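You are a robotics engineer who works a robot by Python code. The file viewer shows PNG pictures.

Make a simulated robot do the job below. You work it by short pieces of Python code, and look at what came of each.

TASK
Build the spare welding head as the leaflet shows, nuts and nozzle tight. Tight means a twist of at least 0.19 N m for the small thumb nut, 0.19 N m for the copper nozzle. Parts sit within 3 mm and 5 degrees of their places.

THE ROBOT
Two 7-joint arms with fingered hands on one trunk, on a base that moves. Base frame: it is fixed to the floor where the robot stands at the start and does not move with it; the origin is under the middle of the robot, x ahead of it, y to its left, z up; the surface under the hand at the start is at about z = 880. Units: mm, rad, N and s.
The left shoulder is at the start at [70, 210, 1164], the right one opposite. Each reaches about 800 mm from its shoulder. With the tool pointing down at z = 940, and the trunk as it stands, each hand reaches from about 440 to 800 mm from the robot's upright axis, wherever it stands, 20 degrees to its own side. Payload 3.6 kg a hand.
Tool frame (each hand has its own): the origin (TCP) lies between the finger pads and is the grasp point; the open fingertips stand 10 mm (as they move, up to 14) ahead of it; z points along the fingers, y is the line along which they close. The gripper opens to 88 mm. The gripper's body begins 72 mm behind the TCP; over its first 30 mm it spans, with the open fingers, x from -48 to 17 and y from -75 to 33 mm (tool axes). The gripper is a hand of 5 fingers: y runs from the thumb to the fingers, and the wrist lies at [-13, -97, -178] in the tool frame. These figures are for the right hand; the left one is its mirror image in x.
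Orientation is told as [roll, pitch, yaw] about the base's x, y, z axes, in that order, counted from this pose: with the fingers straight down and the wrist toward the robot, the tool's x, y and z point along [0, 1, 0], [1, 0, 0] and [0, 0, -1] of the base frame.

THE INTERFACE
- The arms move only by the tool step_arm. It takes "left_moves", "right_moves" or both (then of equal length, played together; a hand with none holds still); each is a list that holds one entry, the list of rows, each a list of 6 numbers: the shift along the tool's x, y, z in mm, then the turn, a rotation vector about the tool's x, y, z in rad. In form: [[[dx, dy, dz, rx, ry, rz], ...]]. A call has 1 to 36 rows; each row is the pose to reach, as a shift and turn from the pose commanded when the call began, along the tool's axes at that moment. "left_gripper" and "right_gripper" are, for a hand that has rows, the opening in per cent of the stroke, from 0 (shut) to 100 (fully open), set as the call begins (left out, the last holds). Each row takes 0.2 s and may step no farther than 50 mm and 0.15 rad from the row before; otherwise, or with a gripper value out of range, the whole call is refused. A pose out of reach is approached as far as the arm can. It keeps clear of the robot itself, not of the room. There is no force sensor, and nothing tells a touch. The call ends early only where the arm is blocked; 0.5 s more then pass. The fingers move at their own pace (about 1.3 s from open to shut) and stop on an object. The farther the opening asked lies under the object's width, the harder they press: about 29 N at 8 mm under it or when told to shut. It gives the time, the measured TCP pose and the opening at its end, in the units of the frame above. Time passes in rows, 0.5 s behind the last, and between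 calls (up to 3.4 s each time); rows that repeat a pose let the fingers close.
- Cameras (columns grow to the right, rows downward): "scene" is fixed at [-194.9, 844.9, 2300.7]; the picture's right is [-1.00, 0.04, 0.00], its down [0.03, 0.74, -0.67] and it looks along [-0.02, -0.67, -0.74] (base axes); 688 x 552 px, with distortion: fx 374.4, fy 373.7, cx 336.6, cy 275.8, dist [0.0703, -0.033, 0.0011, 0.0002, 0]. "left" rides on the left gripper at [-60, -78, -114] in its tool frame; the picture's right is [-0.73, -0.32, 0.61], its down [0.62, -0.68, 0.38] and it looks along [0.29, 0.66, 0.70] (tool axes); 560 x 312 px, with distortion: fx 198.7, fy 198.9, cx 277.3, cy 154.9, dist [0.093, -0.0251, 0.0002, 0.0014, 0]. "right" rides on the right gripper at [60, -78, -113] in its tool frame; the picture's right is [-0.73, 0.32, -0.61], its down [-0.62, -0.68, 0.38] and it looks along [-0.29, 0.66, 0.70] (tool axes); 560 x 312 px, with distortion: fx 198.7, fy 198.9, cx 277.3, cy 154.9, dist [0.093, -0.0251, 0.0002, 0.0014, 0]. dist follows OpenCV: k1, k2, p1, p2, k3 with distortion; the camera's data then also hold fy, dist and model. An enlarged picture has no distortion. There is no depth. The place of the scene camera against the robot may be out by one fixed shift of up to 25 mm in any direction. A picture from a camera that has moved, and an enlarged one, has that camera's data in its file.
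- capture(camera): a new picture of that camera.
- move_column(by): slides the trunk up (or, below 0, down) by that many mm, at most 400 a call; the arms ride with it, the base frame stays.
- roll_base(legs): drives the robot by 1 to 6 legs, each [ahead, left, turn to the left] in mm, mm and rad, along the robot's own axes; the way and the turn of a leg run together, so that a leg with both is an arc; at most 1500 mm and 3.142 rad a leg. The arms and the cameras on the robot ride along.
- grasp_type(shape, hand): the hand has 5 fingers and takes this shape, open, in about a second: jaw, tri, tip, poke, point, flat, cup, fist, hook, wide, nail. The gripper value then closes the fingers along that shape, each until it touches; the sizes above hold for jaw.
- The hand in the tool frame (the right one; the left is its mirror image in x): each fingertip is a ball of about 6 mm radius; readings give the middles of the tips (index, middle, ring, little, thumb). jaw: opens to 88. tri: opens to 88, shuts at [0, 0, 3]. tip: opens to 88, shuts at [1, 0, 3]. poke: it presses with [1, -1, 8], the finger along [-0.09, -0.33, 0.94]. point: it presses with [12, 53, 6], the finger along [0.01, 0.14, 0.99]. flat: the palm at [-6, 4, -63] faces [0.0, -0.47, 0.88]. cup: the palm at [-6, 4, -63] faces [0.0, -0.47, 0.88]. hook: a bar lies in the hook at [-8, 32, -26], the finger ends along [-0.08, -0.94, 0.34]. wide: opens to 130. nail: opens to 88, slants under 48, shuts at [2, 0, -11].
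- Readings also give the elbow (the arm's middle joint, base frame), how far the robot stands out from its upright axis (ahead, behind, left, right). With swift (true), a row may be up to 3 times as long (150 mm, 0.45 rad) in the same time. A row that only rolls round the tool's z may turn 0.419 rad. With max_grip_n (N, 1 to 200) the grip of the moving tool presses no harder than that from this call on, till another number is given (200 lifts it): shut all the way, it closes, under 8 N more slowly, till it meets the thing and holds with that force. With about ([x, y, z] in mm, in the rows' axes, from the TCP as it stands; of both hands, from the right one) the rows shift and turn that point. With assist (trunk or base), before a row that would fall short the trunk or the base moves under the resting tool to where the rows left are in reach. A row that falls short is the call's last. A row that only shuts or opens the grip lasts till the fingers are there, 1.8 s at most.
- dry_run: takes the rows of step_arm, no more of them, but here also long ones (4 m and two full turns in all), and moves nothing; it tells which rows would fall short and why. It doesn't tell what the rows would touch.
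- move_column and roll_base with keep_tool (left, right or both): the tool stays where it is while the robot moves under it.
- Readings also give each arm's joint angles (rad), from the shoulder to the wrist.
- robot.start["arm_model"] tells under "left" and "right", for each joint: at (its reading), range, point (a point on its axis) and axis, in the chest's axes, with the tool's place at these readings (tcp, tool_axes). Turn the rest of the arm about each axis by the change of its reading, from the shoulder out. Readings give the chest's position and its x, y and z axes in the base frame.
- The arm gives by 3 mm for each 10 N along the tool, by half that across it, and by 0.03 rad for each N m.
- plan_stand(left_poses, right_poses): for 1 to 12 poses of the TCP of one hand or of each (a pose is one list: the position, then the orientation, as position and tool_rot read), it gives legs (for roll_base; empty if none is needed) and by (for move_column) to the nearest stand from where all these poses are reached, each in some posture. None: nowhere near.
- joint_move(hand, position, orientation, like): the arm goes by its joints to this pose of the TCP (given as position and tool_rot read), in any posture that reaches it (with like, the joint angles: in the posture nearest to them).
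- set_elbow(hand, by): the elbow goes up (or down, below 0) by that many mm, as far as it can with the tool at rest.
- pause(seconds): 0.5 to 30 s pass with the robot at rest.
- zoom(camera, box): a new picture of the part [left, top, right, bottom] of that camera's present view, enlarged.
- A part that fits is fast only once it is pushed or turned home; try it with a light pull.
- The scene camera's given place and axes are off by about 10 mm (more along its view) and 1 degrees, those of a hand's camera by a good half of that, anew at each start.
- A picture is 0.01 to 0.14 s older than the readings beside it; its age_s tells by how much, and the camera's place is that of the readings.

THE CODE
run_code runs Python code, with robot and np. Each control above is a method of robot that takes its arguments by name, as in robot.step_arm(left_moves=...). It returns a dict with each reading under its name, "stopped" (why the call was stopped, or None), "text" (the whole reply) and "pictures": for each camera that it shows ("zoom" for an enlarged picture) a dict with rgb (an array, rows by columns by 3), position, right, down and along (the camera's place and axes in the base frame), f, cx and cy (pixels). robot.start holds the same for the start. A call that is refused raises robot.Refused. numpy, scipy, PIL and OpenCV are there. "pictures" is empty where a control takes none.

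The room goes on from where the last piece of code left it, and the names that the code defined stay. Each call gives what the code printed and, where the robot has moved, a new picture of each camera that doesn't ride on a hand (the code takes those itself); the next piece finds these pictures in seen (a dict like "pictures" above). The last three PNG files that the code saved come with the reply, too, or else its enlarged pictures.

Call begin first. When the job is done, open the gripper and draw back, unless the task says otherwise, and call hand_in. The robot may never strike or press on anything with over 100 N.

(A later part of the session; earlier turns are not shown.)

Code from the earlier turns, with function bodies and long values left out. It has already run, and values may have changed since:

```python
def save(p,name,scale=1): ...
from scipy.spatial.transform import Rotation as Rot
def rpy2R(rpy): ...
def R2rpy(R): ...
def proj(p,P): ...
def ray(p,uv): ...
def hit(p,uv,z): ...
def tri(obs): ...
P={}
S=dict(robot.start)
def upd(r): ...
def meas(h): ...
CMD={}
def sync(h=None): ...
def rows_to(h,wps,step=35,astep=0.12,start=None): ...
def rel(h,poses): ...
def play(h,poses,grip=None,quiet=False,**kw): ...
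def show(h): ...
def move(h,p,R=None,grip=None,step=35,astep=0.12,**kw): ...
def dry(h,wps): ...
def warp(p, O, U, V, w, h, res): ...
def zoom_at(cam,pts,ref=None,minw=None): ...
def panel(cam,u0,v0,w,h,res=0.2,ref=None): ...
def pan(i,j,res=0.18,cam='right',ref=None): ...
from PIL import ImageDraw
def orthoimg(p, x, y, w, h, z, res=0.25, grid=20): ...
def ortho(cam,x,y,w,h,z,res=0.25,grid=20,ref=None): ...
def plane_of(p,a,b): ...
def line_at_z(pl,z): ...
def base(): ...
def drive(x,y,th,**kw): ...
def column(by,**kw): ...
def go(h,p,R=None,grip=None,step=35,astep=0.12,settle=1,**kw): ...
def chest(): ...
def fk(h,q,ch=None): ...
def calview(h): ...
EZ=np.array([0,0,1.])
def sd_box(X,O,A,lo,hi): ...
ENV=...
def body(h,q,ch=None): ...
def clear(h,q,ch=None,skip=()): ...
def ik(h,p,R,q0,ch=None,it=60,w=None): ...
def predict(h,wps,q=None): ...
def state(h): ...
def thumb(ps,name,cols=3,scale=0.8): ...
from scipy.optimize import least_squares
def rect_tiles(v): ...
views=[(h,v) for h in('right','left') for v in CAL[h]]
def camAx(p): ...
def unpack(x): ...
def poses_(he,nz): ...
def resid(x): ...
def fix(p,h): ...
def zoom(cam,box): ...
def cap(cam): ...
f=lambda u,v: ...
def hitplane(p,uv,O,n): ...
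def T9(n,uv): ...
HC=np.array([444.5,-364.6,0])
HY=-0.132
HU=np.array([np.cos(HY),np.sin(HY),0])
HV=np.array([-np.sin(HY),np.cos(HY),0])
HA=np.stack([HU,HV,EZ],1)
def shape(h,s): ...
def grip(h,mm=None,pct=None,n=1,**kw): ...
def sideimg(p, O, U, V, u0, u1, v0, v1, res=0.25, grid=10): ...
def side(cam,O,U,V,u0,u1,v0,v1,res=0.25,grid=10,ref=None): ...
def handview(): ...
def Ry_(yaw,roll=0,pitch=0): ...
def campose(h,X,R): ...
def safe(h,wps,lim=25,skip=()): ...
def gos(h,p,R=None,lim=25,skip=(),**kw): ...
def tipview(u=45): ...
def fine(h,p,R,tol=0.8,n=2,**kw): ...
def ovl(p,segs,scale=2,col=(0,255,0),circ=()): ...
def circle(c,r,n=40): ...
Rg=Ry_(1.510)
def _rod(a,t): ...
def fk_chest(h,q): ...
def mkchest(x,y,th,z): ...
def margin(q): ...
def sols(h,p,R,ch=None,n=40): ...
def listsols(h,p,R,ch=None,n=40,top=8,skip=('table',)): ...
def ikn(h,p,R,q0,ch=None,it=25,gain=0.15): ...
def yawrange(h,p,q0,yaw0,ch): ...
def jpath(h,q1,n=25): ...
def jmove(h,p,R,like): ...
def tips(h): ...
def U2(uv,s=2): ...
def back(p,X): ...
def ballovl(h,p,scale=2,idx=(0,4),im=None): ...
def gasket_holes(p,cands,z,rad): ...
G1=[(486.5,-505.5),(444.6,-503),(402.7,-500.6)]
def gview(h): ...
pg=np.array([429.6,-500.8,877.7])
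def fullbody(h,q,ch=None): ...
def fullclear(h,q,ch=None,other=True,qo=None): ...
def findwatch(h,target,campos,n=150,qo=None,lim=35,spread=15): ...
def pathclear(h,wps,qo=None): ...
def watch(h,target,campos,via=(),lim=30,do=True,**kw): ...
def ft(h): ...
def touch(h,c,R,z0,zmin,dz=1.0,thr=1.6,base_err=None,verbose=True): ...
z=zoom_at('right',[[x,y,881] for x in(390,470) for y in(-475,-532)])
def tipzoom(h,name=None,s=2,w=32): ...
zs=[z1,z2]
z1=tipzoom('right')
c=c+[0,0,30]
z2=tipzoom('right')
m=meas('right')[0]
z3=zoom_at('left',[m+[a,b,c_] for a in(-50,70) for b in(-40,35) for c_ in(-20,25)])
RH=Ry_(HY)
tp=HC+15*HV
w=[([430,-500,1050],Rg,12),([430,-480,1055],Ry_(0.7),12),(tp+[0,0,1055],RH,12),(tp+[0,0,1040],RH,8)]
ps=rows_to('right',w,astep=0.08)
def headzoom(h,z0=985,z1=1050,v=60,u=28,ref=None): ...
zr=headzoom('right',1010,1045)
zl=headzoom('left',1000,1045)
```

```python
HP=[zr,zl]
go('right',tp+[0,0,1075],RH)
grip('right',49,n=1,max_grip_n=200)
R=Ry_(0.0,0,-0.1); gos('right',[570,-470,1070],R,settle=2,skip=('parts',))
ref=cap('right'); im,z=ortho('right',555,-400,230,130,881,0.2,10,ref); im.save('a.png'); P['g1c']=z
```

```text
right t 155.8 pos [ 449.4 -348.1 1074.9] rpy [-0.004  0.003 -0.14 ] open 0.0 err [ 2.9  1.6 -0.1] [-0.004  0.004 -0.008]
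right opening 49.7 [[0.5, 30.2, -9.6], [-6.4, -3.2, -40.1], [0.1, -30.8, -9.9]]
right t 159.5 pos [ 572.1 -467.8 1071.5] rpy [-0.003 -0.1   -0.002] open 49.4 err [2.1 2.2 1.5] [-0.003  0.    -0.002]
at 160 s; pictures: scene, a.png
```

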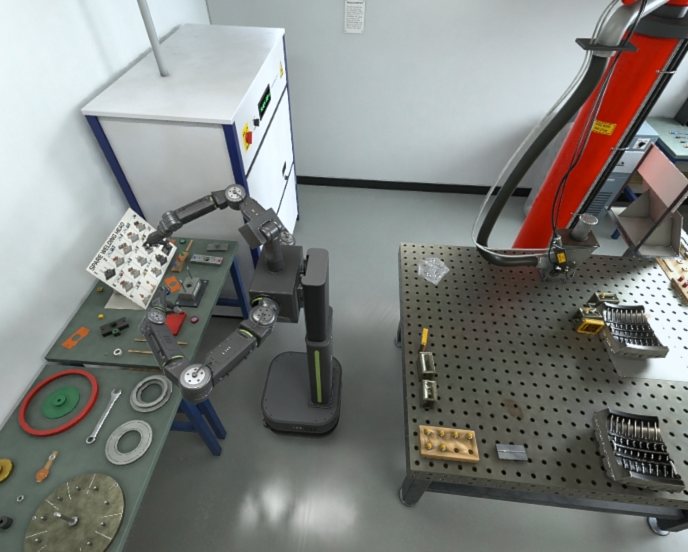

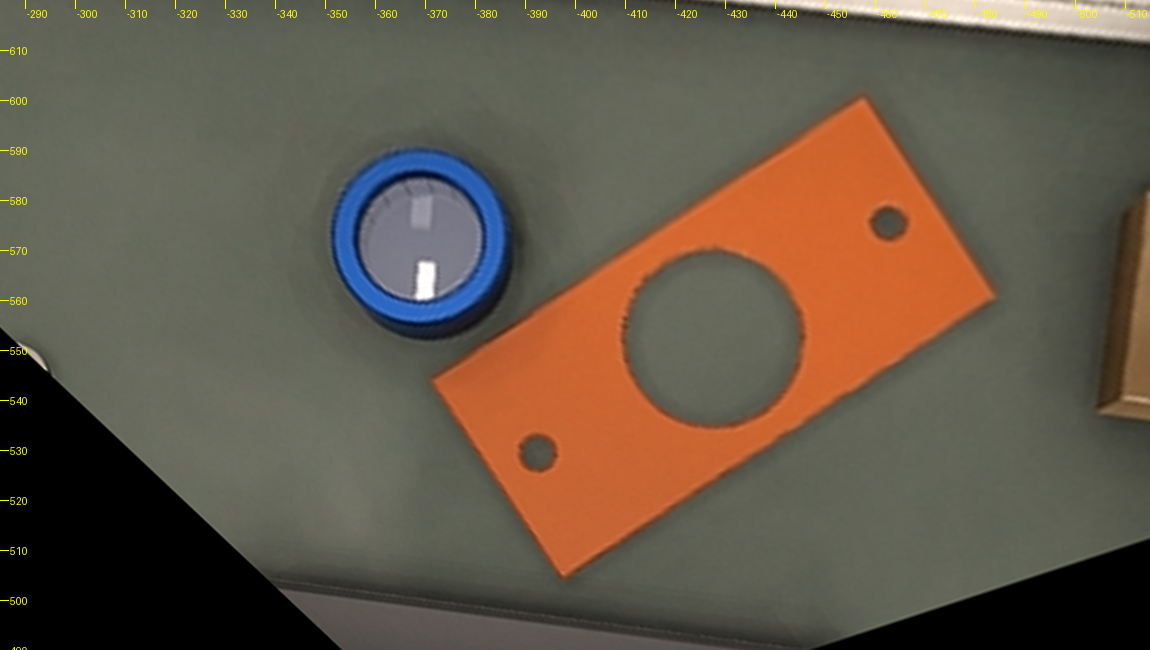

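```python
hs=gasket_holes(z,[(529.5,-392.6),(552.5,-427.6),(575.5,-462.7)],880.7,[3.75,18,3.75]); print(hs)
gc=np.mean(hs,0); gd=hs[2]-hs[0]; gd/=np.linalg.norm(gd); yaw=np.arctan2(gd[1],gd[0]); Rg=Ry_(yaw)
pg=gc+gd*35-Rg[:,0]*5.5; pg[2]=876.5; print(yaw,pg)
w=[(pg+[0,0,190],Rg),(pg+[0,0,20],Rg),(pg,Rg)]
print(predict('right',w)); print(dry('right',w))
```

```text
[array([ 529.465, -392.495,  880.7  ]), array([ 552.441, -427.522,  880.7  ]), None]
Traceback (most recent call last):
  File "code49", line 3, in <module>
    gc=np.mean(hs,0); gd=hs[2]-hs[0]; gd/=np.linalg.norm(gd); yaw=np.arctan2(gd[1],gd[0]); Rg=Ry_(yaw)
ValueError: setting an array element with a sequence. The requested array has an inhomogeneous shape after 1 dimensions. The detected shape was (3,) + inhomogeneous part.
at 160 s; pictures: none, as the robot has not moved
```

```python
hs[2]=np.array([575.5,-462.7,880.7])
gc=np.mean(hs,0); gd=hs[2]-hs[0]; gd/=np.linalg.norm(gd); yaw=np.arctan2(gd[1],gd[0]); Rg=Ry_(yaw)
pg=gc+gd*35-Rg[:,0]*5.5; pg[2]=876.5; print(yaw,pg)
w=[([520,-460,1075],Rg),(pg+[0,0,130],Rg),(pg+[0,0,20],Rg),(pg,Rg)]
print(predict('right',w)); print(dry('right',w))
```

```text
-0.9904033550010792 [ 567.062 -459.857  876.5  ]
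{'q': array([ 1.73,  0.28, -2.35,  1.14,  1.34, -1.09,  1.89]), 'miss': np.float64(0.0), 'table': (5, 'fing'), 'cab': (130, 'upper'), 'wall': (326, 'fing'), 'leaf': (15, 'fing'), 'head': (-7, 'fore'), 'tray': (92, 'cam'), 'parts': (31, 'fing')}
every row is in reach
right fingertips at the last pose, as now bent (base frame): [[585.0, -485.0, 887.0], [561.0, -461.0, 917.0], [548.0, -466.0, 924.0], [540.0, -470.0, 929.0], [552.0, -434.0, 887.0]]
at 160 s; pictures: scene
```

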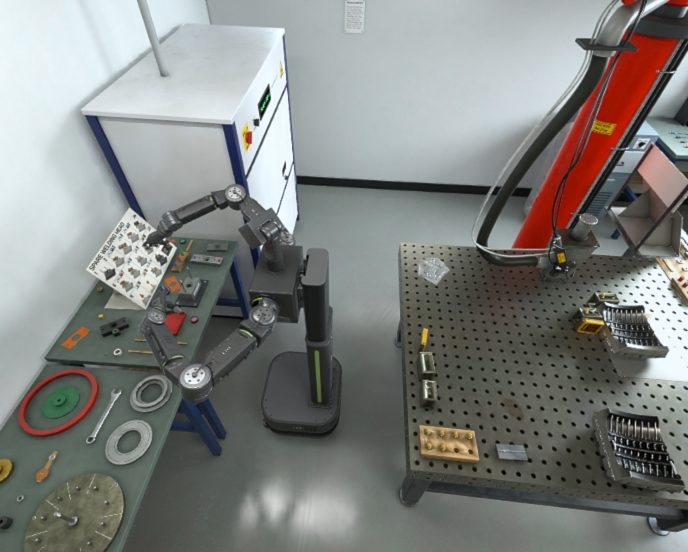

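```python
ENV['head']=(HC,HA,[-30,-52,880],[30,52,942]); ENV['studL']=(HC,HA,[-3,39,940],[3,45,1026]); ENV['studR']=(HC,HA,[-3,-45,940],[3,-39,1026])
for dz in (0,60,120):
    c,C=chest(); ch=(c+[0,0,dz],C)
    q,ep,er=ikn('right',pg,Rg,[1.73,0.28,-2.35,1.14,1.34,-1.09,1.89],ch)
    print(dz,q.round(2),round(ep,1),fk('right',q,ch)[2][[3,5]].round(),clear('right',q,ch))
```

```text
0 [ 1.68  0.32 -2.24  1.14  1.25 -1.15  1.88] 0.0 [[ 268. -499. 1187.]
 [ 503. -386. 1054.]] {'table': (5, 'fing'), 'cab': (226, 'upper'), 'wall': (339, 'fing'), 'leaf': (15, 'fing'), 'head': (35, 'palm'), 'tray': (92, 'cam'), 'parts': (31, 'fing'), 'studL': (35, 'fore'), 'studR': (6, 'fore')}
60 [ 1.53  0.28 -2.2   1.01  1.17 -1.1   1.89] 0.0 [[ 271. -487. 1201.]
 [ 503. -386. 1054.]] {'table': (5, 'fing'), 'cab': (238, 'upper'), 'wall': (339, 'fing'), 'leaf': (15, 'fing'), 'head': (35, 'palm'), 'tray': (92, 'cam'), 'parts': (31, 'fing'), 'studL': (35, 'fore'), 'studR': (8, 'fore')}
120 [ 1.36  0.21 -2.17  0.8   1.12 -1.02  1.86] 0.1 [[ 269. -464. 1212.]
 [ 503. -386. 1054.]] {'table': (5, 'fing'), 'cab': (261, 'upper'), 'wall': (339, 'fing'), 'leaf': (15, 'fing'), 'head': (35, 'palm'), 'tray': (92, 'cam'), 'parts': (31, 'fing'), 'studL': (35, 'fore'), 'studR': (9, 'fore')}
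at 160 s; pictures: none, as the robot has not moved
```

```python
for b in [(0,-170,-0.12,1250),(20,-170,-0.12,1300),(40,-150,-0.12,1330),(60,-150,-0.12,1400)]:
    ch=mkchest(*b); q,ep,er=ikn('right',pg,Rg,[1.73,0.28,-2.35,1.14,1.34,-1.09,1.89],ch)
    print(b,q.round(2),round(ep,1),{k:v for k,v in clear('right',q,ch).items() if k in('cab','studL','studR')})
    for p_,y_ in [(HC+[0,0,1040],HY),(HC+[0,0,945],HY),(HC+35*HV+[0,0,1040],1.44),(HC+35*HV+[0,0,960],1.44),(HC-35*HV+[0,0,1040],-1.7),([409,-579,890],-1.756),([409,-579,1060],-1.756)]:
        q,ep,er=ikn('right',np.array(p_,float),Ry_(y_),[1.7,0.8,-2.2,1.9,0.9+y_*0.4,-0.7,1.2-y_],ch); print('      ',np.round(p_),y_,q.round(2),round(ep,1),round(margin(q),2),clear('right',q,ch)['cab'])
```

```text
(0, -170, -0.12, 1250) [ 1.56  0.43 -2.25  1.37  1.03 -1.15  2.13] 0.0 {'cab': (206, 'upper'), 'studL': (35, 'fore'), 'studR': (15, 'fore')}
       [ 444. -365. 1040.] -0.132 [ 1.98  0.79 -2.16  2.27  0.91 -1.15  1.68] 0.1 0.25 (111, 'upper')
       [ 444. -365.  945.] -0.132 [ 1.65  0.77 -2.13  2.17  0.61 -1.15  1.76] 0.0 0.26 (115, 'upper')
       [ 449. -330. 1040.] 1.44 [ 1.76  0.84 -1.92  1.84  2.11 -0.84 -0.83] 0.0 0.58 (102, 'upper')
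       [ 449. -330.  960.] 1.44 [ 1.59  0.8  -1.96  1.77  2.04 -0.71 -0.9 ] 0.0 0.61 (110, 'upper')
       [ 440. -399. 1040.] -1.7 [ 2.22  0.19 -2.53  1.85  1.9  -1.35  2.78] 0.0 0.04 (270, 'upper')
       [ 409 -579  890] -1.756 [ 1.75  0.77 -2.46  1.76  1.23 -1.38  2.73] 0.0 0.04 (111, 'upper')
       [ 409 -579 1060] -1.756 [ 2.23  0.81 -2.57  1.88  1.5  -1.41  2.51] 34.6 0.0 (102, 'upper')
(20, -170, -0.12, 1300) [ 1.44  0.43 -2.24  1.34  0.92 -1.13  2.21] 0.0 {'cab': (208, 'upper'), 'studL': (35, 'fore'), 'studR': (18, 'fore')}
       [ 444. -365. 1040.] -0.132 [ 1.83  0.8  -2.18  2.3   0.72 -1.18  1.78] 0.0 0.21 (111, 'upper')
       [ 444. -365.  945.] -0.132 [ 1.49  0.77 -2.14  2.15  0.43 -1.16  1.83] 0.0 0.25 (119, 'upper')
       [ 449. -330. 1040.] 1.44 [ 1.68  0.86 -1.98  1.89  2.02 -0.72 -0.82] 0.0 0.58 (100, 'upper')
       [ 449. -330.  960.] 1.44 [ 1.49  0.81 -1.99  1.78  1.96 -0.62 -0.91] 0.0 0.57 (112, 'upper')
       [ 440. -399. 1040.] -1.7 [ 2.1   0.21 -2.52  1.9   1.78 -1.32  2.92] 0.0 0.05 (267, 'upper')
       [ 409 -579  890] -1.756 [ 1.58  0.79 -2.4   1.73  1.11 -1.35  2.79] 0.0 0.06 (110, 'upper')
       [ 409 -579 1060] -1.756 [ 2.13  0.85 -2.57  1.94  1.4  -1.41  2.62] 25.8 0.0 (95, 'upper')
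(40, -150, -0.12, 1330) [ 1.37  0.48 -2.22  1.35  0.82 -1.1   2.24] 0.0 {'cab': (214, 'upper'), 'studL': (35, 'fore'), 'studR': (19, 'fore')}
       [ 444. -365. 1040.] -0.132 [ 1.69  0.91 -2.16  2.34  0.57 -1.2   1.75] 0.1 0.17 (109, 'upper')
       [ 444. -365.  945.] -0.132 [ 1.37  0.85 -2.13  2.15  0.3  -1.14  1.82] 0.0 0.27 (122, 'upper')
       [ 449. -330. 1040.] 1.44 [ 1.61  0.94 -2.    1.93  1.97 -0.69 -0.86] 0.0 0.57 (105, 'upper')
       [ 449. -330.  960.] 1.44 [ 1.41  0.87 -2.    1.79  1.93 -0.58 -0.98] 0.0 0.57 (120, 'upper')
       [ 440. -399. 1040.] -1.7 [ 2.05  0.26 -2.57  1.97  1.68 -1.28  3.  ] 0.2 0.0 (274, 'upper')
       [ 409 -579  890] -1.756 [ 1.46  0.86 -2.34  1.7   1.01 -1.33  2.78] 0.1 0.08 (118, 'upper')
       [ 409 -579 1060] -1.756 [ 2.06  0.95 -2.57  1.96  1.27 -1.41  2.62] 24.5 0.0 (96, 'upper')
(60, -150, -0.12, 1400) [ 1.18  0.43 -2.2   1.18  0.72 -1.03  2.29] 0.0 {'cab': (234, 'upper'), 'studL': (35, 'fore'), 'studR': (22, 'fore')}
       [ 444. -365. 1040.] -0.132 [ 1.45  0.89 -2.17  2.27  0.32 -1.2   1.84] 0.0 0.22 (115, 'upper')
       [ 444. -365.  945.] -0.132 [ 1.14  0.81 -2.1   2.01  0.11 -1.1   1.89] 0.1 0.31 (134, 'upper')
       [ 449. -330. 1040.] 1.44 [ 1.45  0.92 -2.03  1.9   1.87 -0.56 -0.9 ] 0.0 0.53 (112, 'upper')
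       [ 449. -330.  960.] 1.44 [ 1.25  0.82 -2.01  1.7   1.92 -0.47 -1.08] 0.0 0.55 (133, 'upper')
       [ 440. -399. 1040.] -1.7 [ 1.74  0.4  -2.41  1.87  1.45 -1.41  3.  ] 12.3 0.0 (237, 'upper')
       [ 409 -579  890] -1.756 [ 1.19  0.82 -2.2   1.54  0.88 -1.27  2.81] 0.0 0.14 (130, 'upper')
       [ 409 -579 1060] -1.756 [ 1.88  0.96 -2.57  2.    1.12 -1.41  2.77] 2.8 0.0 (96, 'upper')
at 160 s; pictures: none, as the robot has not moved
```

```python
gos('right',[440,-480,1090],Ry_(-0.3))
column(136); drive(20,-170,-0.12)
upd(robot.pause(seconds=1)); sync(); show('left'); show('right')
gos('left',[400,-110,1130],rpy2R([-0.5,-0.45,-1.0])); state('left')
gos('right',[545,-480,1075],Ry_(-0.6),settle=2); state('right')
ref=cap('right'); im,z=ortho('right',555,-425,150,130,880.7,0.2,10,ref); im.save('a.png')
print(gasket_holes(z,[(529.5,-392.6),(552.5,-427.6),(575.5,-462.7)],880.7,[3.75,18,3.75]))
```

```text
right t 161.0 pos [ 444.4 -480.  1087.9] rpy [-0.004 -0.002 -0.303] open 49.4 err [ 4.4  0.  -2.1] [-0.004 -0.001 -0.003]
chest [-58.8, -172.3, 1303.0] None
base [  19.3   -169.7     -0.115] None
left t 166.2 pos [ 481.  -117.3 1266.4] rpy [-0.497 -0.452 -0.994] open 87.6 err [0. 0. 0.] [0. 0. 0.]
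right t 166.2 pos [ 527.6 -474.4 1224.7] rpy [-0.005  0.001 -0.297] open 49.4 err [0. 0. 0.] [0. 0. 0.]
left t 167.8 pos [ 401.2 -109.9 1129.4] rpy [-0.505 -0.448 -0.999] open 87.6 err [ 1.2  0.1 -0.6] [-0.001  0.005 -0.001]
left q [1.539, 1.349, -1.855, 2.297, 2.44, -0.347, -0.702] elbow [244.4, 310.6, 1298.1] {'table': (254, 'fing'), 'cab': (672, 'fing'), 'wall': (523, 'fing'), 'leaf': (325, 'fing'), 'head': (275, 'fing'), 'tray': (230, 'fing'), 'parts': (463, 'fing'), 'studL': (229, 'fing'), 'studR': (302, 'fing')}
right t 169.8 pos [ 545.8 -479.6 1074. ] rpy [-0.002 -0.001 -0.597] open 49.4 err [ 0.8  0.4 -1. ] [-0.002  0.     0.003]
right q [1.962, 0.789, -2.248, 1.892, 1.007, -1.148, 1.766] elbow [259.5, -613.6, 1375.7] {'table': (203, 'fing'), 'cab': (113, 'upper'), 'wall': (350, 'fing'), 'leaf': (124, 'fing'), 'head': (180, 'fing'), 'tray': (272, 'fing'), 'parts': (165, 'fing'), 'studL': (159, 'cam'), 'studR': (124, 'palm')}
[array([ 528.997, -391.409,  880.7  ]), array([ 552.06 , -426.385,  880.7  ]), None]
at 170 s; pictures: scene, a.png
```

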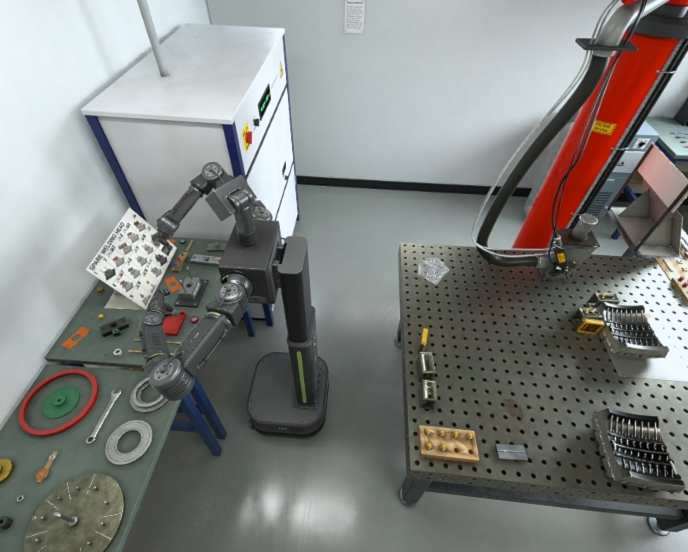

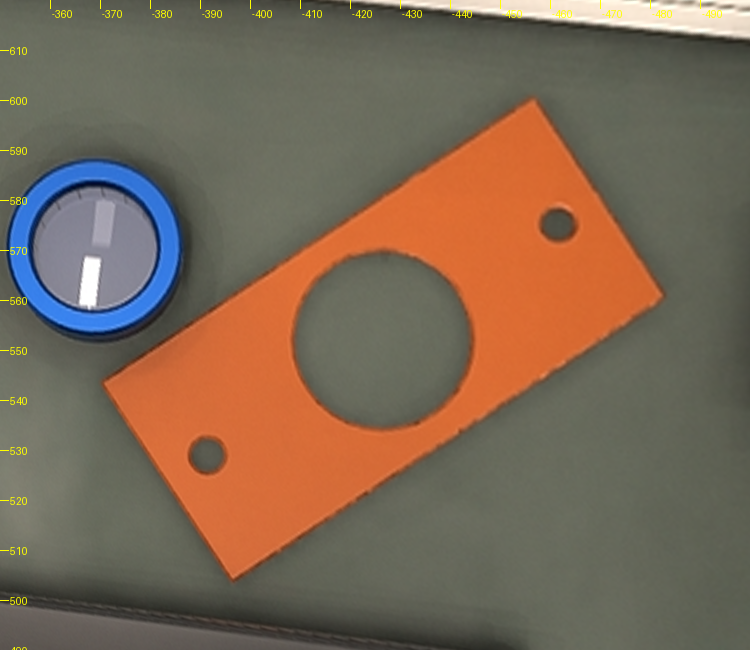

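```python
def descend(h,p,R,zc,press=1.3,start=10,n=3):
    # go to xy of p; ends with the command 'press' mm under the contact height zc
    p=np.array(p,float); E=[]
    for zz in np.linspace(zc+start,zc+3,n):
        t=np.r_[p[:2],zz]; go(h,t,R,step=6,settle=2,quiet=True); E.append(meas(h)[0]-t)
    e=np.mean(E,0); CMD[h]=(CMD[h][0]+e,CMD[h][1])
    t=np.r_[p[:2],zc-press]; go(h,t,R,step=2,settle=2,quiet=True)
    print('descend: bias',e.round(1),'now',meas(h)[0],'cmd',t.round(1)); return t
pg=np.array([552.25,-427.0,0])+gd*35-Rg[:,0]*5.5; pg[2]=876.5
grip('right',36,n=2)
w=[(pg+[0,0,150],Rg),(pg+[0,0,60],Rg)]; print(predict('right',w+[(pg,Rg)]))
play('right',rows_to('right',w)); state('right')
fine('right',pg+[0,0,30],Rg); state('right')
save(cap('left'),'a.png',2)
```

```text
right opening 36.1 [[1.1, 23.7, -11.4], [-6.4, -3.2, -40.1], [1.0, -23.7, -12.7]]
{'q': array([ 1.46,  0.42, -2.27,  1.35,  0.93, -1.12,  2.23]), 'miss': np.float64(0.0), 'table': (5, 'fing'), 'cab': (126, 'upper'), 'wall': (340, 'fing'), 'leaf': (15, 'fing'), 'head': (35, 'palm'), 'tray': (91, 'cam'), 'parts': (32, 'fing'), 'studL': (35, 'fore'), 'studR': (19, 'fore')}
right t 173.0 pos [ 566.3 -459.1  937.5] rpy [-0.003  0.002 -0.989] open 36.3 err [-0.5  0.2  1. ] [0.    0.004 0.001]
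right q [1.574, 0.496, -2.215, 1.506, 0.963, -1.223, 2.187] elbow [323.7, -545.0, 1287.1] {'table': (67, 'fing'), 'cab': (189, 'upper'), 'wall': (341, 'fing'), 'leaf': (48, 'fing'), 'head': (71, 'palm'), 'tray': (144, 'cam'), 'parts': (53, 'fing'), 'studL': (69, 'palm'), 'studR': (46, 'palm')}
right at [ 566.9 -459.8  906.9] off [ 0.1 -0.5  0.4] [0.001 0.002 0.001] open 36.3
right q [1.496, 0.471, -2.215, 1.431, 0.922, -1.183, 2.201] elbow [331.7, -538.5, 1268.2] {'table': (35, 'fing'), 'cab': (196, 'upper'), 'wall': (341, 'fing'), 'leaf': (32, 'fing'), 'head': (51, 'palm'), 'tray': (117, 'cam'), 'parts': (35, 'fing'), 'studL': (49, 'fore'), 'studR': (32, 'palm')}
at 175 s; pictures: scene, a.png
```

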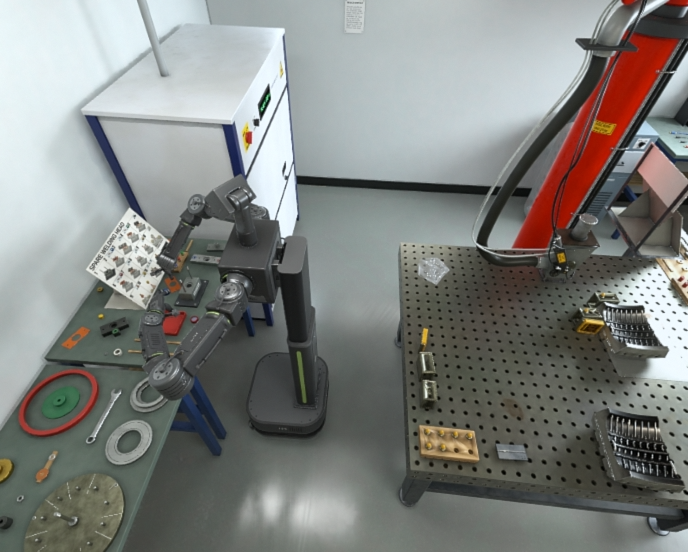

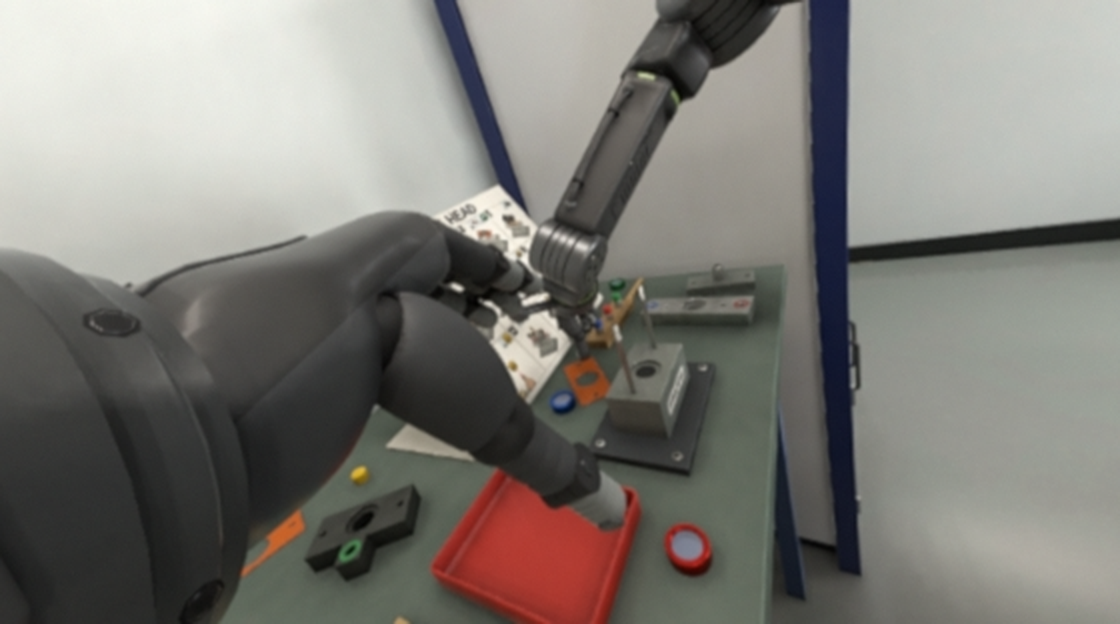

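```python
def toolimg(p,z,x=(-40,40),y=(-60,60),res=0.16,tcp=None):
    t,R=tcp or p['tcp']
    # right = -tool x, down = -tool y
    return sideimg(p,t+R[:,2]*z,-R[:,0],-R[:,1],-x[1],-x[0],-y[1],-y[0],res,10)
def gz(h,x=(-20,35),y=(-90,25)):
    p,R=meas(h); return zoom_at(h,[p+R@np.array([a,b,-4.5]) for a in x for b in y])
c=descend('right',pg,Rg,876.5)
zs=[gz('right')]
grip('right',pct=0,n=5,max_grip_n=8); zs.append(gz('right'))
c=c+[0,0,4]; go('right',c,Rg,step=1,settle=1,quiet=True)
c=c+[0,0,12]; go('right',c,Rg,step=3,settle=1); zs.append(gz('right'))
for i in range(3):
    upd(robot.pause(seconds=4)); zs.append(gz('right')); print(S['right_opening'],ft('right'))
thumb(zs,'a.png',3,0.9)
```

```text
descend: bias [ 0.7 -0.8 -1.7] now [ 567.5 -460.6  875. ] cmd [ 566.8 -459.3  875.2]
right opening 28.1 [[2.1, 20.1, -11.0], [-7.0, -2.7, -45.1], [3.0, -21.4, -11.8]]
right t 182.9 pos [ 565.2 -459.5  888.3] rpy [-0.001  0.001 -0.987] open 27.4 err [-1.6 -0.2 -2.9] [0.    0.001 0.003]
27.4 [[2.5, 20.5, -9.7], [3.0, -21.4, -11.8]]
27.4 [[2.5, 20.5, -9.7], [3.0, -21.4, -11.8]]
27.0 [[0.8, 19.2, -10.8], [1.7, -23.2, -11.0]]
at 195 s; pictures: scene, a.png
```

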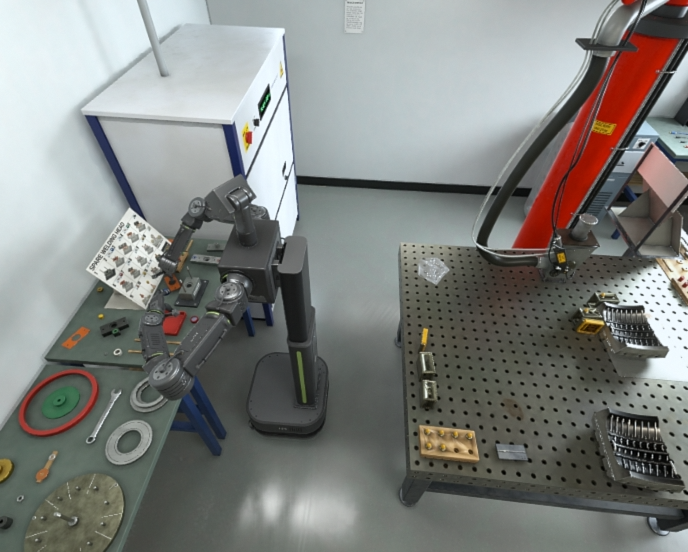

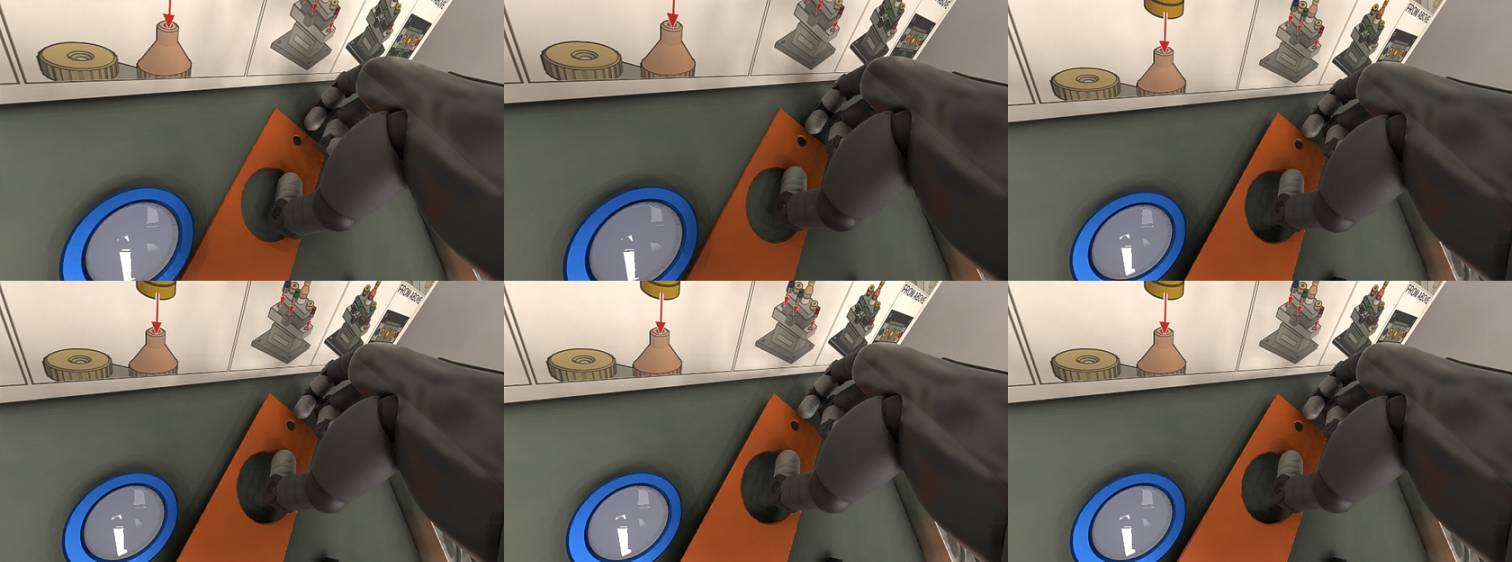

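```python
from scipy.ndimage import map_coordinates, gaussian_filter
def s_line(a,b,step=2.0,trim=1.0):
    a=np.array(a,float);b=np.array(b,float);L=np.linalg.norm(b-a);t=(b-a)/L
    s=np.linspace(trim,L-trim,max(2,int(L/step))); return a+np.outer(s,t),np.tile(t,(len(s),1))
def s_circ(c,r,n=None,sg=1):
    n=n or max(20,int(2*np.pi*r/1.5)); a=np.linspace(0,2*np.pi,n,endpoint=False)
    return np.array(c,float)+r*np.c_[np.cos(a),np.sin(a),0*a], sg*np.c_[-np.sin(a),np.cos(a),0*a]
def s_rect(x0,x1,y0,y1,z,step=2.0):
    c=[(x0,y0,z),(x1,y0,z),(x1,y1,z),(x0,y1,z)]; return cat([s_line(c[i],c[(i+1)%4],step) for i in range(4)])
def cat(L): return np.vstack([l[0] for l in L]),np.vstack([l[1] for l in L])
def gasket_model(camL):
    X,T=cat([s_rect(-24,24,-52,52,0),s_circ([0,0,0],18,sg=-1),s_circ([0,42,0],3.75,sg=-1),s_circ([0,-42,0],3.75,sg=-1)])
    N=np.cross(T,EZ); vis=((camL-X)*N).sum(1)>0; up=camL[2]>0
    X=X.copy(); X[:,2]=np.where(vis==up,-2.0,0.0) if up else np.where(vis,0.0,-2.0)
    return X,T*(1 if up else -1)
def f_orange(rgb):
    a=rgb.astype(np.float32); return (255*(a[...,0]-a[...,1])/(a[...,0]+a[...,1]+8))[...,None]
def f_rgb(rgb): return np.sqrt(rgb.astype(np.float32))*16
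def edges(p,F,Xw,Tw,s,thr,polar):
    uv=proj(p,Xw); t=proj(p,Xw+0.2*Tw)-uv; t/=np.linalg.norm(t,axis=1,keepdims=True)+1e-9; n=np.c_[-t[:,1],t[:,0]]
    H,W=F.shape[:2]; k=np.arange(-s-1,s+1.01,0.5); Q=uv[:,None]+k[None,:,None]*n[:,None]
    pr=np.stack([sum(map_coordinates(F[...,c],[Q[...,1]+o*t[:,None,1],Q[...,0]+o*t[:,None,0]],order=1,mode='nearest') for o in(-1.5,0,1.5))/3 for c in range(F.shape[2])],-1)
    g=(pr[:,2:]-pr[:,:-2]); g=-g[...,0] if polar else np.linalg.norm(g,axis=2)/np.sqrt(g.shape[2]); kk=k[1:-1]
    j=(g*np.exp(-0.5*(kk/s)**2)).argmax(1); j=np.clip(j,1,len(kk)-2); i=np.arange(len(j))
    den=g[i,j-1]-2*g[i,j]+g[i,j+1]; d=kk[j]+0.5*np.clip(0.5*(g[i,j-1]-g[i,j+1])/np.where(np.abs(den)<1e-6,1e-6,den),-1,1)
    ok=(g[i,j]>thr)&(uv[:,0]>3)&(uv[:,0]<W-4)&(uv[:,1]>3)&(uv[:,1]<H-4)&(((Xw-p['position'])@p['along'])>10)
    return uv+d[:,None]*n,n,ok
def fit(pics,model,c0,R0_,feat=f_rgb,polar=False,thr=5,search=(14,8,4,3),prior=(3,3,3,0.05,0.05,0.05),show_=None,hide=None):
    Fs=[gaussian_filter(feat(np.asarray(p['rgb'])),(0.8,0.8,0)) for p in pics]; x=np.zeros(6); c0=np.array(c0,float)
    def pose(x): return c0+R0_@x[:3],R0_@Rot.from_rotvec(x[3:]).as_matrix()
    for s in search:
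        c,R=pose(x); D=[]
        for p,F in zip(pics,Fs):
            X,T=model(R.T@(p['position']-c)); Xw=c+X@R.T; e,n,ok=edges(p,F,Xw,T@R.T,s,thr,polar)
            if hide: ok&=~hide(p,Xw)
            D.append((p,X[ok],e[ok],n[ok]))
        def res(x):
            c,R=pose(x); r=np.concatenate([((proj(p,c+X@R.T)-e)*n).sum(1) for p,X,e,n in D if len(X)])
            sc=max(0.7,s/4); r=r/sc; r=np.sign(r)*np.sqrt(np.log1p(r*r))
            return np.r_[r*0.5,x/np.array(prior)]
        x=least_squares(res,x,x_scale=[1,1,1,.02,.02,.02]).x
    c,R=pose(x); info=[]
    for p,X,e,n in D:
        r=((proj(p,c+X@R.T)-e)*n).sum(1) if len(X) else np.zeros(1); info.append((len(X),int((np.abs(r)<1).sum())))
    if show_:
        ims=[]
        for p,X,e,n in D:
            im=ovl(p,[],2); d=ImageDraw.Draw(im); XX,_=model(R.T@(p['position']-c))
            for u,v in (proj(p,c+XX@R.T)+0.5)*2-0.5: d.ellipse([u-1,v-1,u+1,v+1],fill=(0,255,0))
            ims.append({'rgb':np.array(im)})
        thumb(ims,show_,min(2,len(ims)),0.68 if len(ims)>1 else 1)
    return c,R,info
def intool(h,c,R,tcp=None):
    p,Rt=tcp or meas(h); return Rt.T@(c-p),Rt.T@R
def desc(R): return 'yaw %.4f tilt %s'%(np.arctan2(R[1,0],R[0,0]),R[:2,2].round(3))
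FL=np.diag([1,-1,-1.])   # part axes in the tool frame: x=tool x, z up
for z in zs[1:]:
    t,R=z['tcp']; c,Rp,info=fit([z],gasket_model,t+R@np.array([5.5,-35,-5]),R@FL,f_orange,True,10,search=(20,12,6,3),show_='a.png')
    a,b=intool('right',c,Rp,z['tcp']); print(a.round(2),Rot.from_matrix(FL@b).as_rotvec(),info)
```

```text
[  5.32 -35.97  -5.61] [-0.005 -0.011  0.002] [(165, 138)]
[  5.8  -32.91  -7.51] [ 0.03  -0.014 -0.009] [(168, 126)]
[  5.91 -32.89  -7.57] [ 0.031 -0.016 -0.008] [(167, 125)]
[  5.92 -32.91  -7.59] [ 0.031 -0.016 -0.008] [(168, 126)]
[  6.65 -33.36  -6.4 ] [ 0.005  0.011 -0.03 ] [(169, 129)]
at 195 s; pictures: a.png
```

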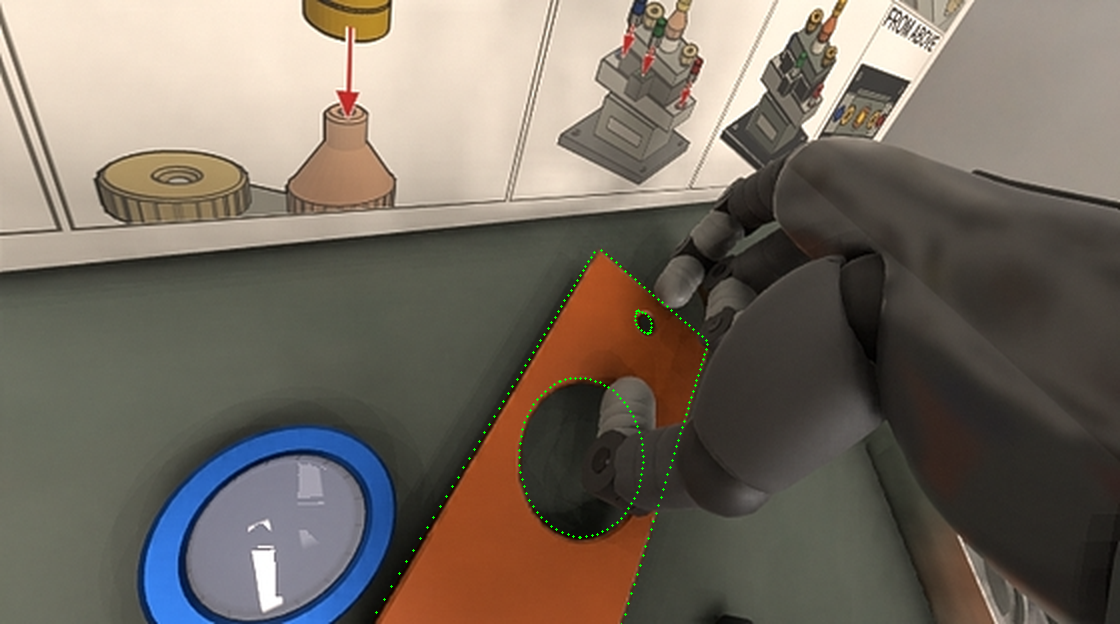

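```python
def f_orange(rgb):
    a=rgb.astype(np.float32); return np.clip(a[...,0]-a[...,1],0,80)[...,None]
def gfit(h='right',g0=None,extra=(),show_=None,zoomf=None):
    z=(zoomf or gz)(h); t,R=z['tcp']; a,b=g0
    c,Rp,info=fit([z,*extra],gasket_model,t+R@a,R@b,f_orange,True,8,search=(16,8,4,3),show_=show_)
    a,b=intool(h,c,Rp,z['tcp']); print('in hand',a.round(2),Rot.from_matrix(FL@b).as_rotvec(),info,'open',S[h+'_opening']); return a,b
g0=gfit('right',(np.array([5.5,-34,-6]),FL),show_='a.png')
c=CMD['right'][0]
w=[(np.array([560,-470,960]),Rg,10),(np.array([530,-490,1050]),Rg,12)]
assert safe('right',w,10,skip=('parts','table','leaf'))
ps=rows_to('right',w); play('right',ps+[ps[-1]]); g1=gfit('right',g0)
w=[(np.array([470,-490,1052]),Ry_(0.3),12),(np.array([450,-440,1052]),Ry_(HY+np.pi/2),12)]
assert safe('right',w,10,skip=('parts',))
ps=rows_to('right',w,astep=0.07); play('right',ps+[ps[-1]]); g1=gfit('right',g1,show_='b.png'); state('right')
```

```text
in hand [  5.77 -33.77  -5.2 ] [-0.02   0.001 -0.023] [(166, 160)] open 27.0
right t 198.9 pos [ 528.7 -490.6 1050.4] rpy [-0.001  0.001 -0.987] open 27.1 err [-1.3 -0.6  0.4] [0.    0.001 0.003]
in hand [  4.8  -35.04  -6.18] [ 0.019  0.036 -0.05 ] [(163, 159)] open 27.1
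right t 207.1 pos [ 448.9 -440.  1050.3] rpy [0.004 0.002 1.443] open 27.1 err [-1.1  0.  -1.7] [-0.001  0.004  0.004]
in hand [  3.65 -35.55  -7.24] [ 0.036  0.033 -0.057] [(168, 167)] open 27.1
right q [1.655, 1.093, -1.934, 1.792, 2.155, -0.925, -1.148] elbow [198.5, -666.3, 1313.7] {'table': (180, 'fing'), 'cab': (54, 'upper'), 'wall': (439, 'fore'), 'leaf': (201, 'fing'), 'head': (118, 'fing'), 'tray': (206, 'fing'), 'parts': (175, 'fing'), 'studL': (81, 'fing'), 'studR': (38, 'fing')}
at 207 s; pictures: scene, a.png, b.png
```

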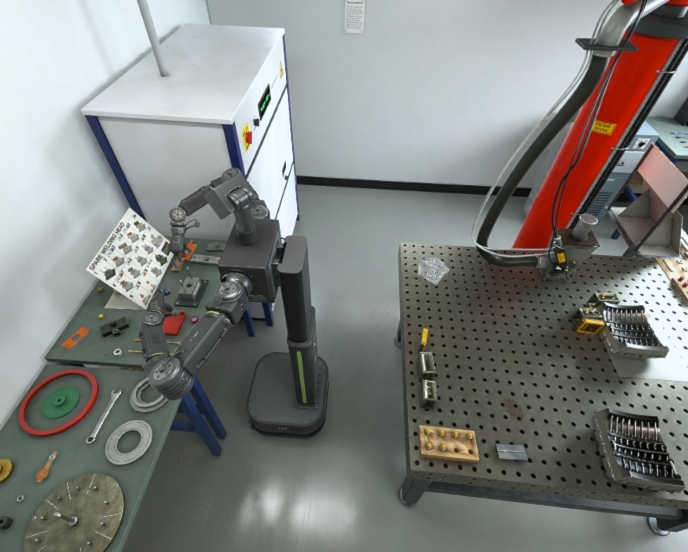

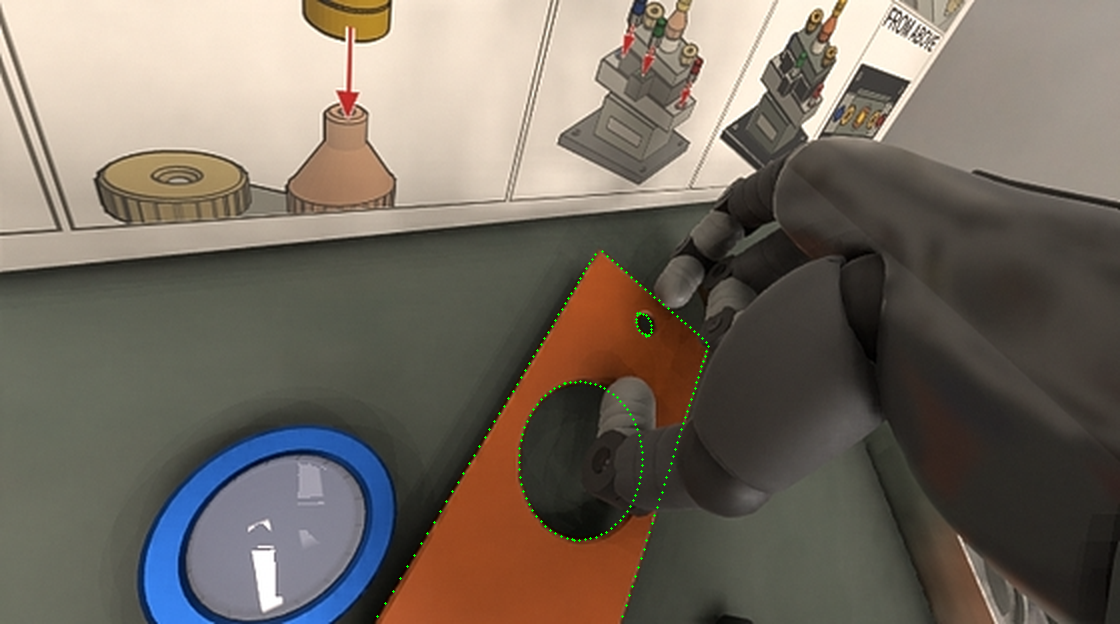

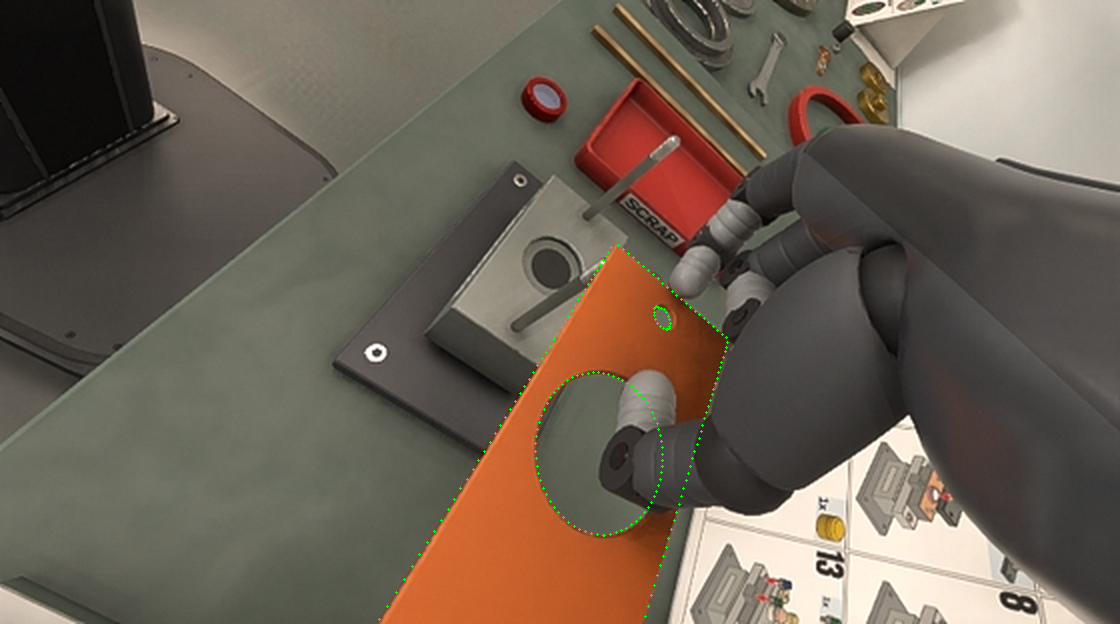

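```python
def s_cyl(c,r,z0,z1,camL,step=2.0):
    d=(camL-np.array([c[0],c[1],0]))[:2]; D=np.linalg.norm(d); d/=D; n=np.array([-d[1],d[0]]); k=r/D; L=[]
    for sg in(1,-1):
        e=np.array(c[:2])+r*(k*d+sg*np.sqrt(max(0,1-k*k))*n); L.append(s_line([*e,z0],[*e,z1],step))
    return cat(L)
STUD=dict(top=84.0,r=2.7,z0=4)
def head_model(camL):
    L=[s_rect(-30,30,-52,52,0,2.5)]
    for y in(42,-42):
        L+= [s_cyl((0,y),STUD['r'],STUD['z0'],70,camL),s_cyl((0,y),3,72,82,camL)]
    return cat(L)
hp=[views[k][1]['head'] for k in(0,6,7,8,11,12,16,17,18,20)]
c,R,info=fit(hp,head_model,HC+[0,0,941.5],HA,search=(4,3,2)); print(c,desc(R),info)
for p in HP:
    c2,R2,info=fit([p],head_model,c,R,search=(10,6,3,2),prior=(2,2,2,.003,.003,.003)); print(c2-c,info)
c2,R2,info=fit([HP[0]],head_model,c,R,search=(10,6,3,2),prior=(2,2,2,.003,.003,.003),show_='a.png')
c2,R2,info=fit([HP[1]],head_model,c,R,search=(10,6,3,2),prior=(2,2,2,.003,.003,.003),show_='b.png')
```

```text
[ 444.422 -364.453  940.893] yaw -0.1311 tilt [0.    0.001] [(257, 239), (251, 242), (252, 241), (263, 252), (254, 238), (253, 250), (237, 234), (240, 226), (258, 200), (251, 243)]
[0.09  1.701 1.049] [(221, 205)]
[-1.61  -0.169  0.433] [(106, 84)]
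at 207 s; pictures: a.png, b.png
```

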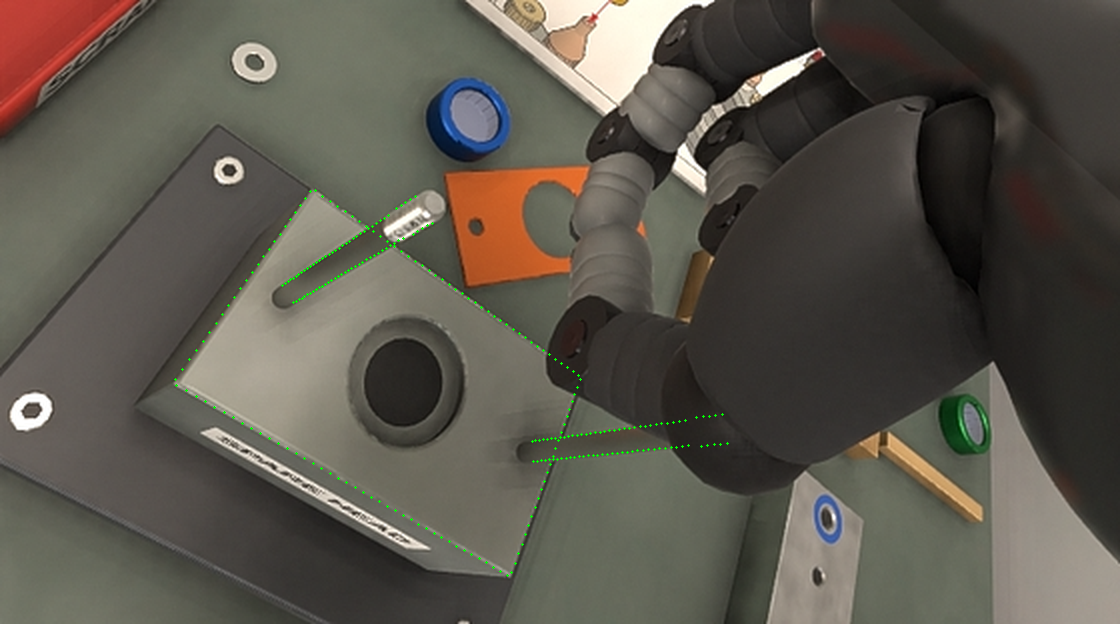

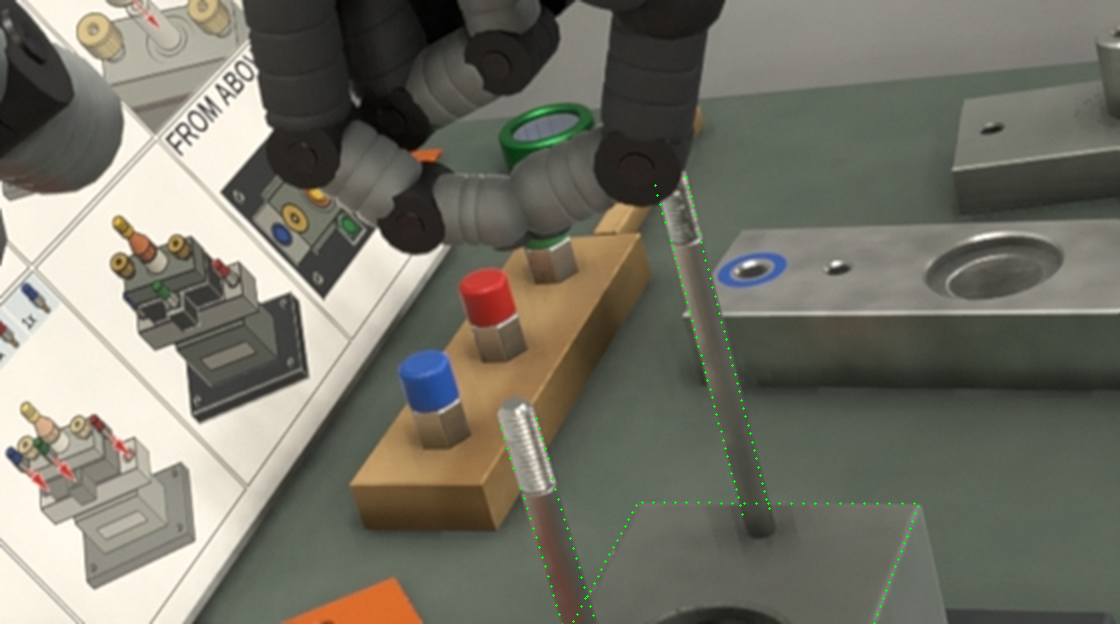

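```python
HC=np.array([444.42,-364.45,0]); HY=-0.1311; ZB=940.9
HU=np.array([np.cos(HY),np.sin(HY),0]); HV=np.array([-np.sin(HY),np.cos(HY),0]); HA=np.stack([HU,HV,EZ],1)
def Rz(a): return Rot.from_euler('z',a).as_matrix()
def shift(p,d): q=dict(p); q['position']=p['position']+d; return q
def refine(ps,model=None,show_=None,search=(12,6,3,2)):
    # all pictures of one camera at one rest: shift the camera so that the head model fits
    c,R,info=fit(ps,model or head_model,HC+[0,0,ZB],HA,search=search,prior=(1.5,1.5,1.5,1e-4,1e-4,1e-4),show_=show_)
    d=HC+[0,0,ZB]-c; print('  cam shift',d.round(2),info); return d
def toolfor(g,c,Rp,level=True):
    a,b=g; R=Rp@b.T
    if level: R=Ry_(np.arctan2(R[1,1],R[0,1]))
    return np.array(c,float)-R@a,R
RG=Rz(HY+np.pi)
t,R=toolfor(g1,HC+[0,0,1040],RG); print(t,R2rpy(R))
go('right',t+[0,0,12],R,step=12,astep=0.07,quiet=True); fine('right',t,R,step=6)
def both(zc,h='right',o='left',u=26,v=54,z0=940):
    ph=[zoom_at(h,[HC+HU*a+HV*b+EZ*c for a in(-u,u) for b in(-35,v) for c in(zc-25,zc)]), zoom_at(h,[HC+HU*a+HV*b+EZ*c for a in(-30,30) for b in(-52,52) for c in(z0,z0+40)])]
    ref=cap(o)
    po=[zoom_at(o,[HC+HU*a+HV*b+EZ*c for a in(-u,u) for b in(-v,v) for c in(zc-25,zc)],ref), zoom_at(o,[HC+HU*a+HV*b+EZ*c for a in(-30,30) for b in(-52,52) for c in(z0,z0+40)],ref)]
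    return ph,po
ph,po=both(1040)
dh=refine(ph,show_='a.png'); do=refine(po,show_='b.png')
tt,Rt=ph[0]['tcp']
c,Rp,info=fit([shift(ph[0],dh),shift(ph[1],dh),shift(po[0],do)],gasket_model,tt+dh+Rt@g1[0],Rt@g1[1],f_orange,True,8,search=(16,8,4,3),show_='c.png')
print(c-HC,desc(Rp@Rz(np.pi)),info,[ (HA.T@(c+Rp@np.array([0,-y,0])-HC)-[0,y,0]).round(2) for y in(42,-42)])
```

```text
[ 450.701 -329.264 1032.757] [0.    0.    1.496]
right at [ 451.3 -330.2 1031.7] off [ 0.6 -0.9 -1.1] [-0.001 -0.001  0.002] open 27.0
  cam shift [ 1.65 -0.06  1.02] [(92, 84), (91, 84)]
  cam shift [ 1.35 -0.91 -0.62] [(82, 51), (165, 141)]
[  -0.781   -0.414 1037.573] yaw -0.1324 tilt [-0.035  0.009] [(122, 109), (118, 103), (175, 138)] [array([  -0.66,   -0.51, 1037.39]), array([  -0.78,   -0.51, 1037.76])]
at 212 s; pictures: scene, a.png, b.png, c.png
```

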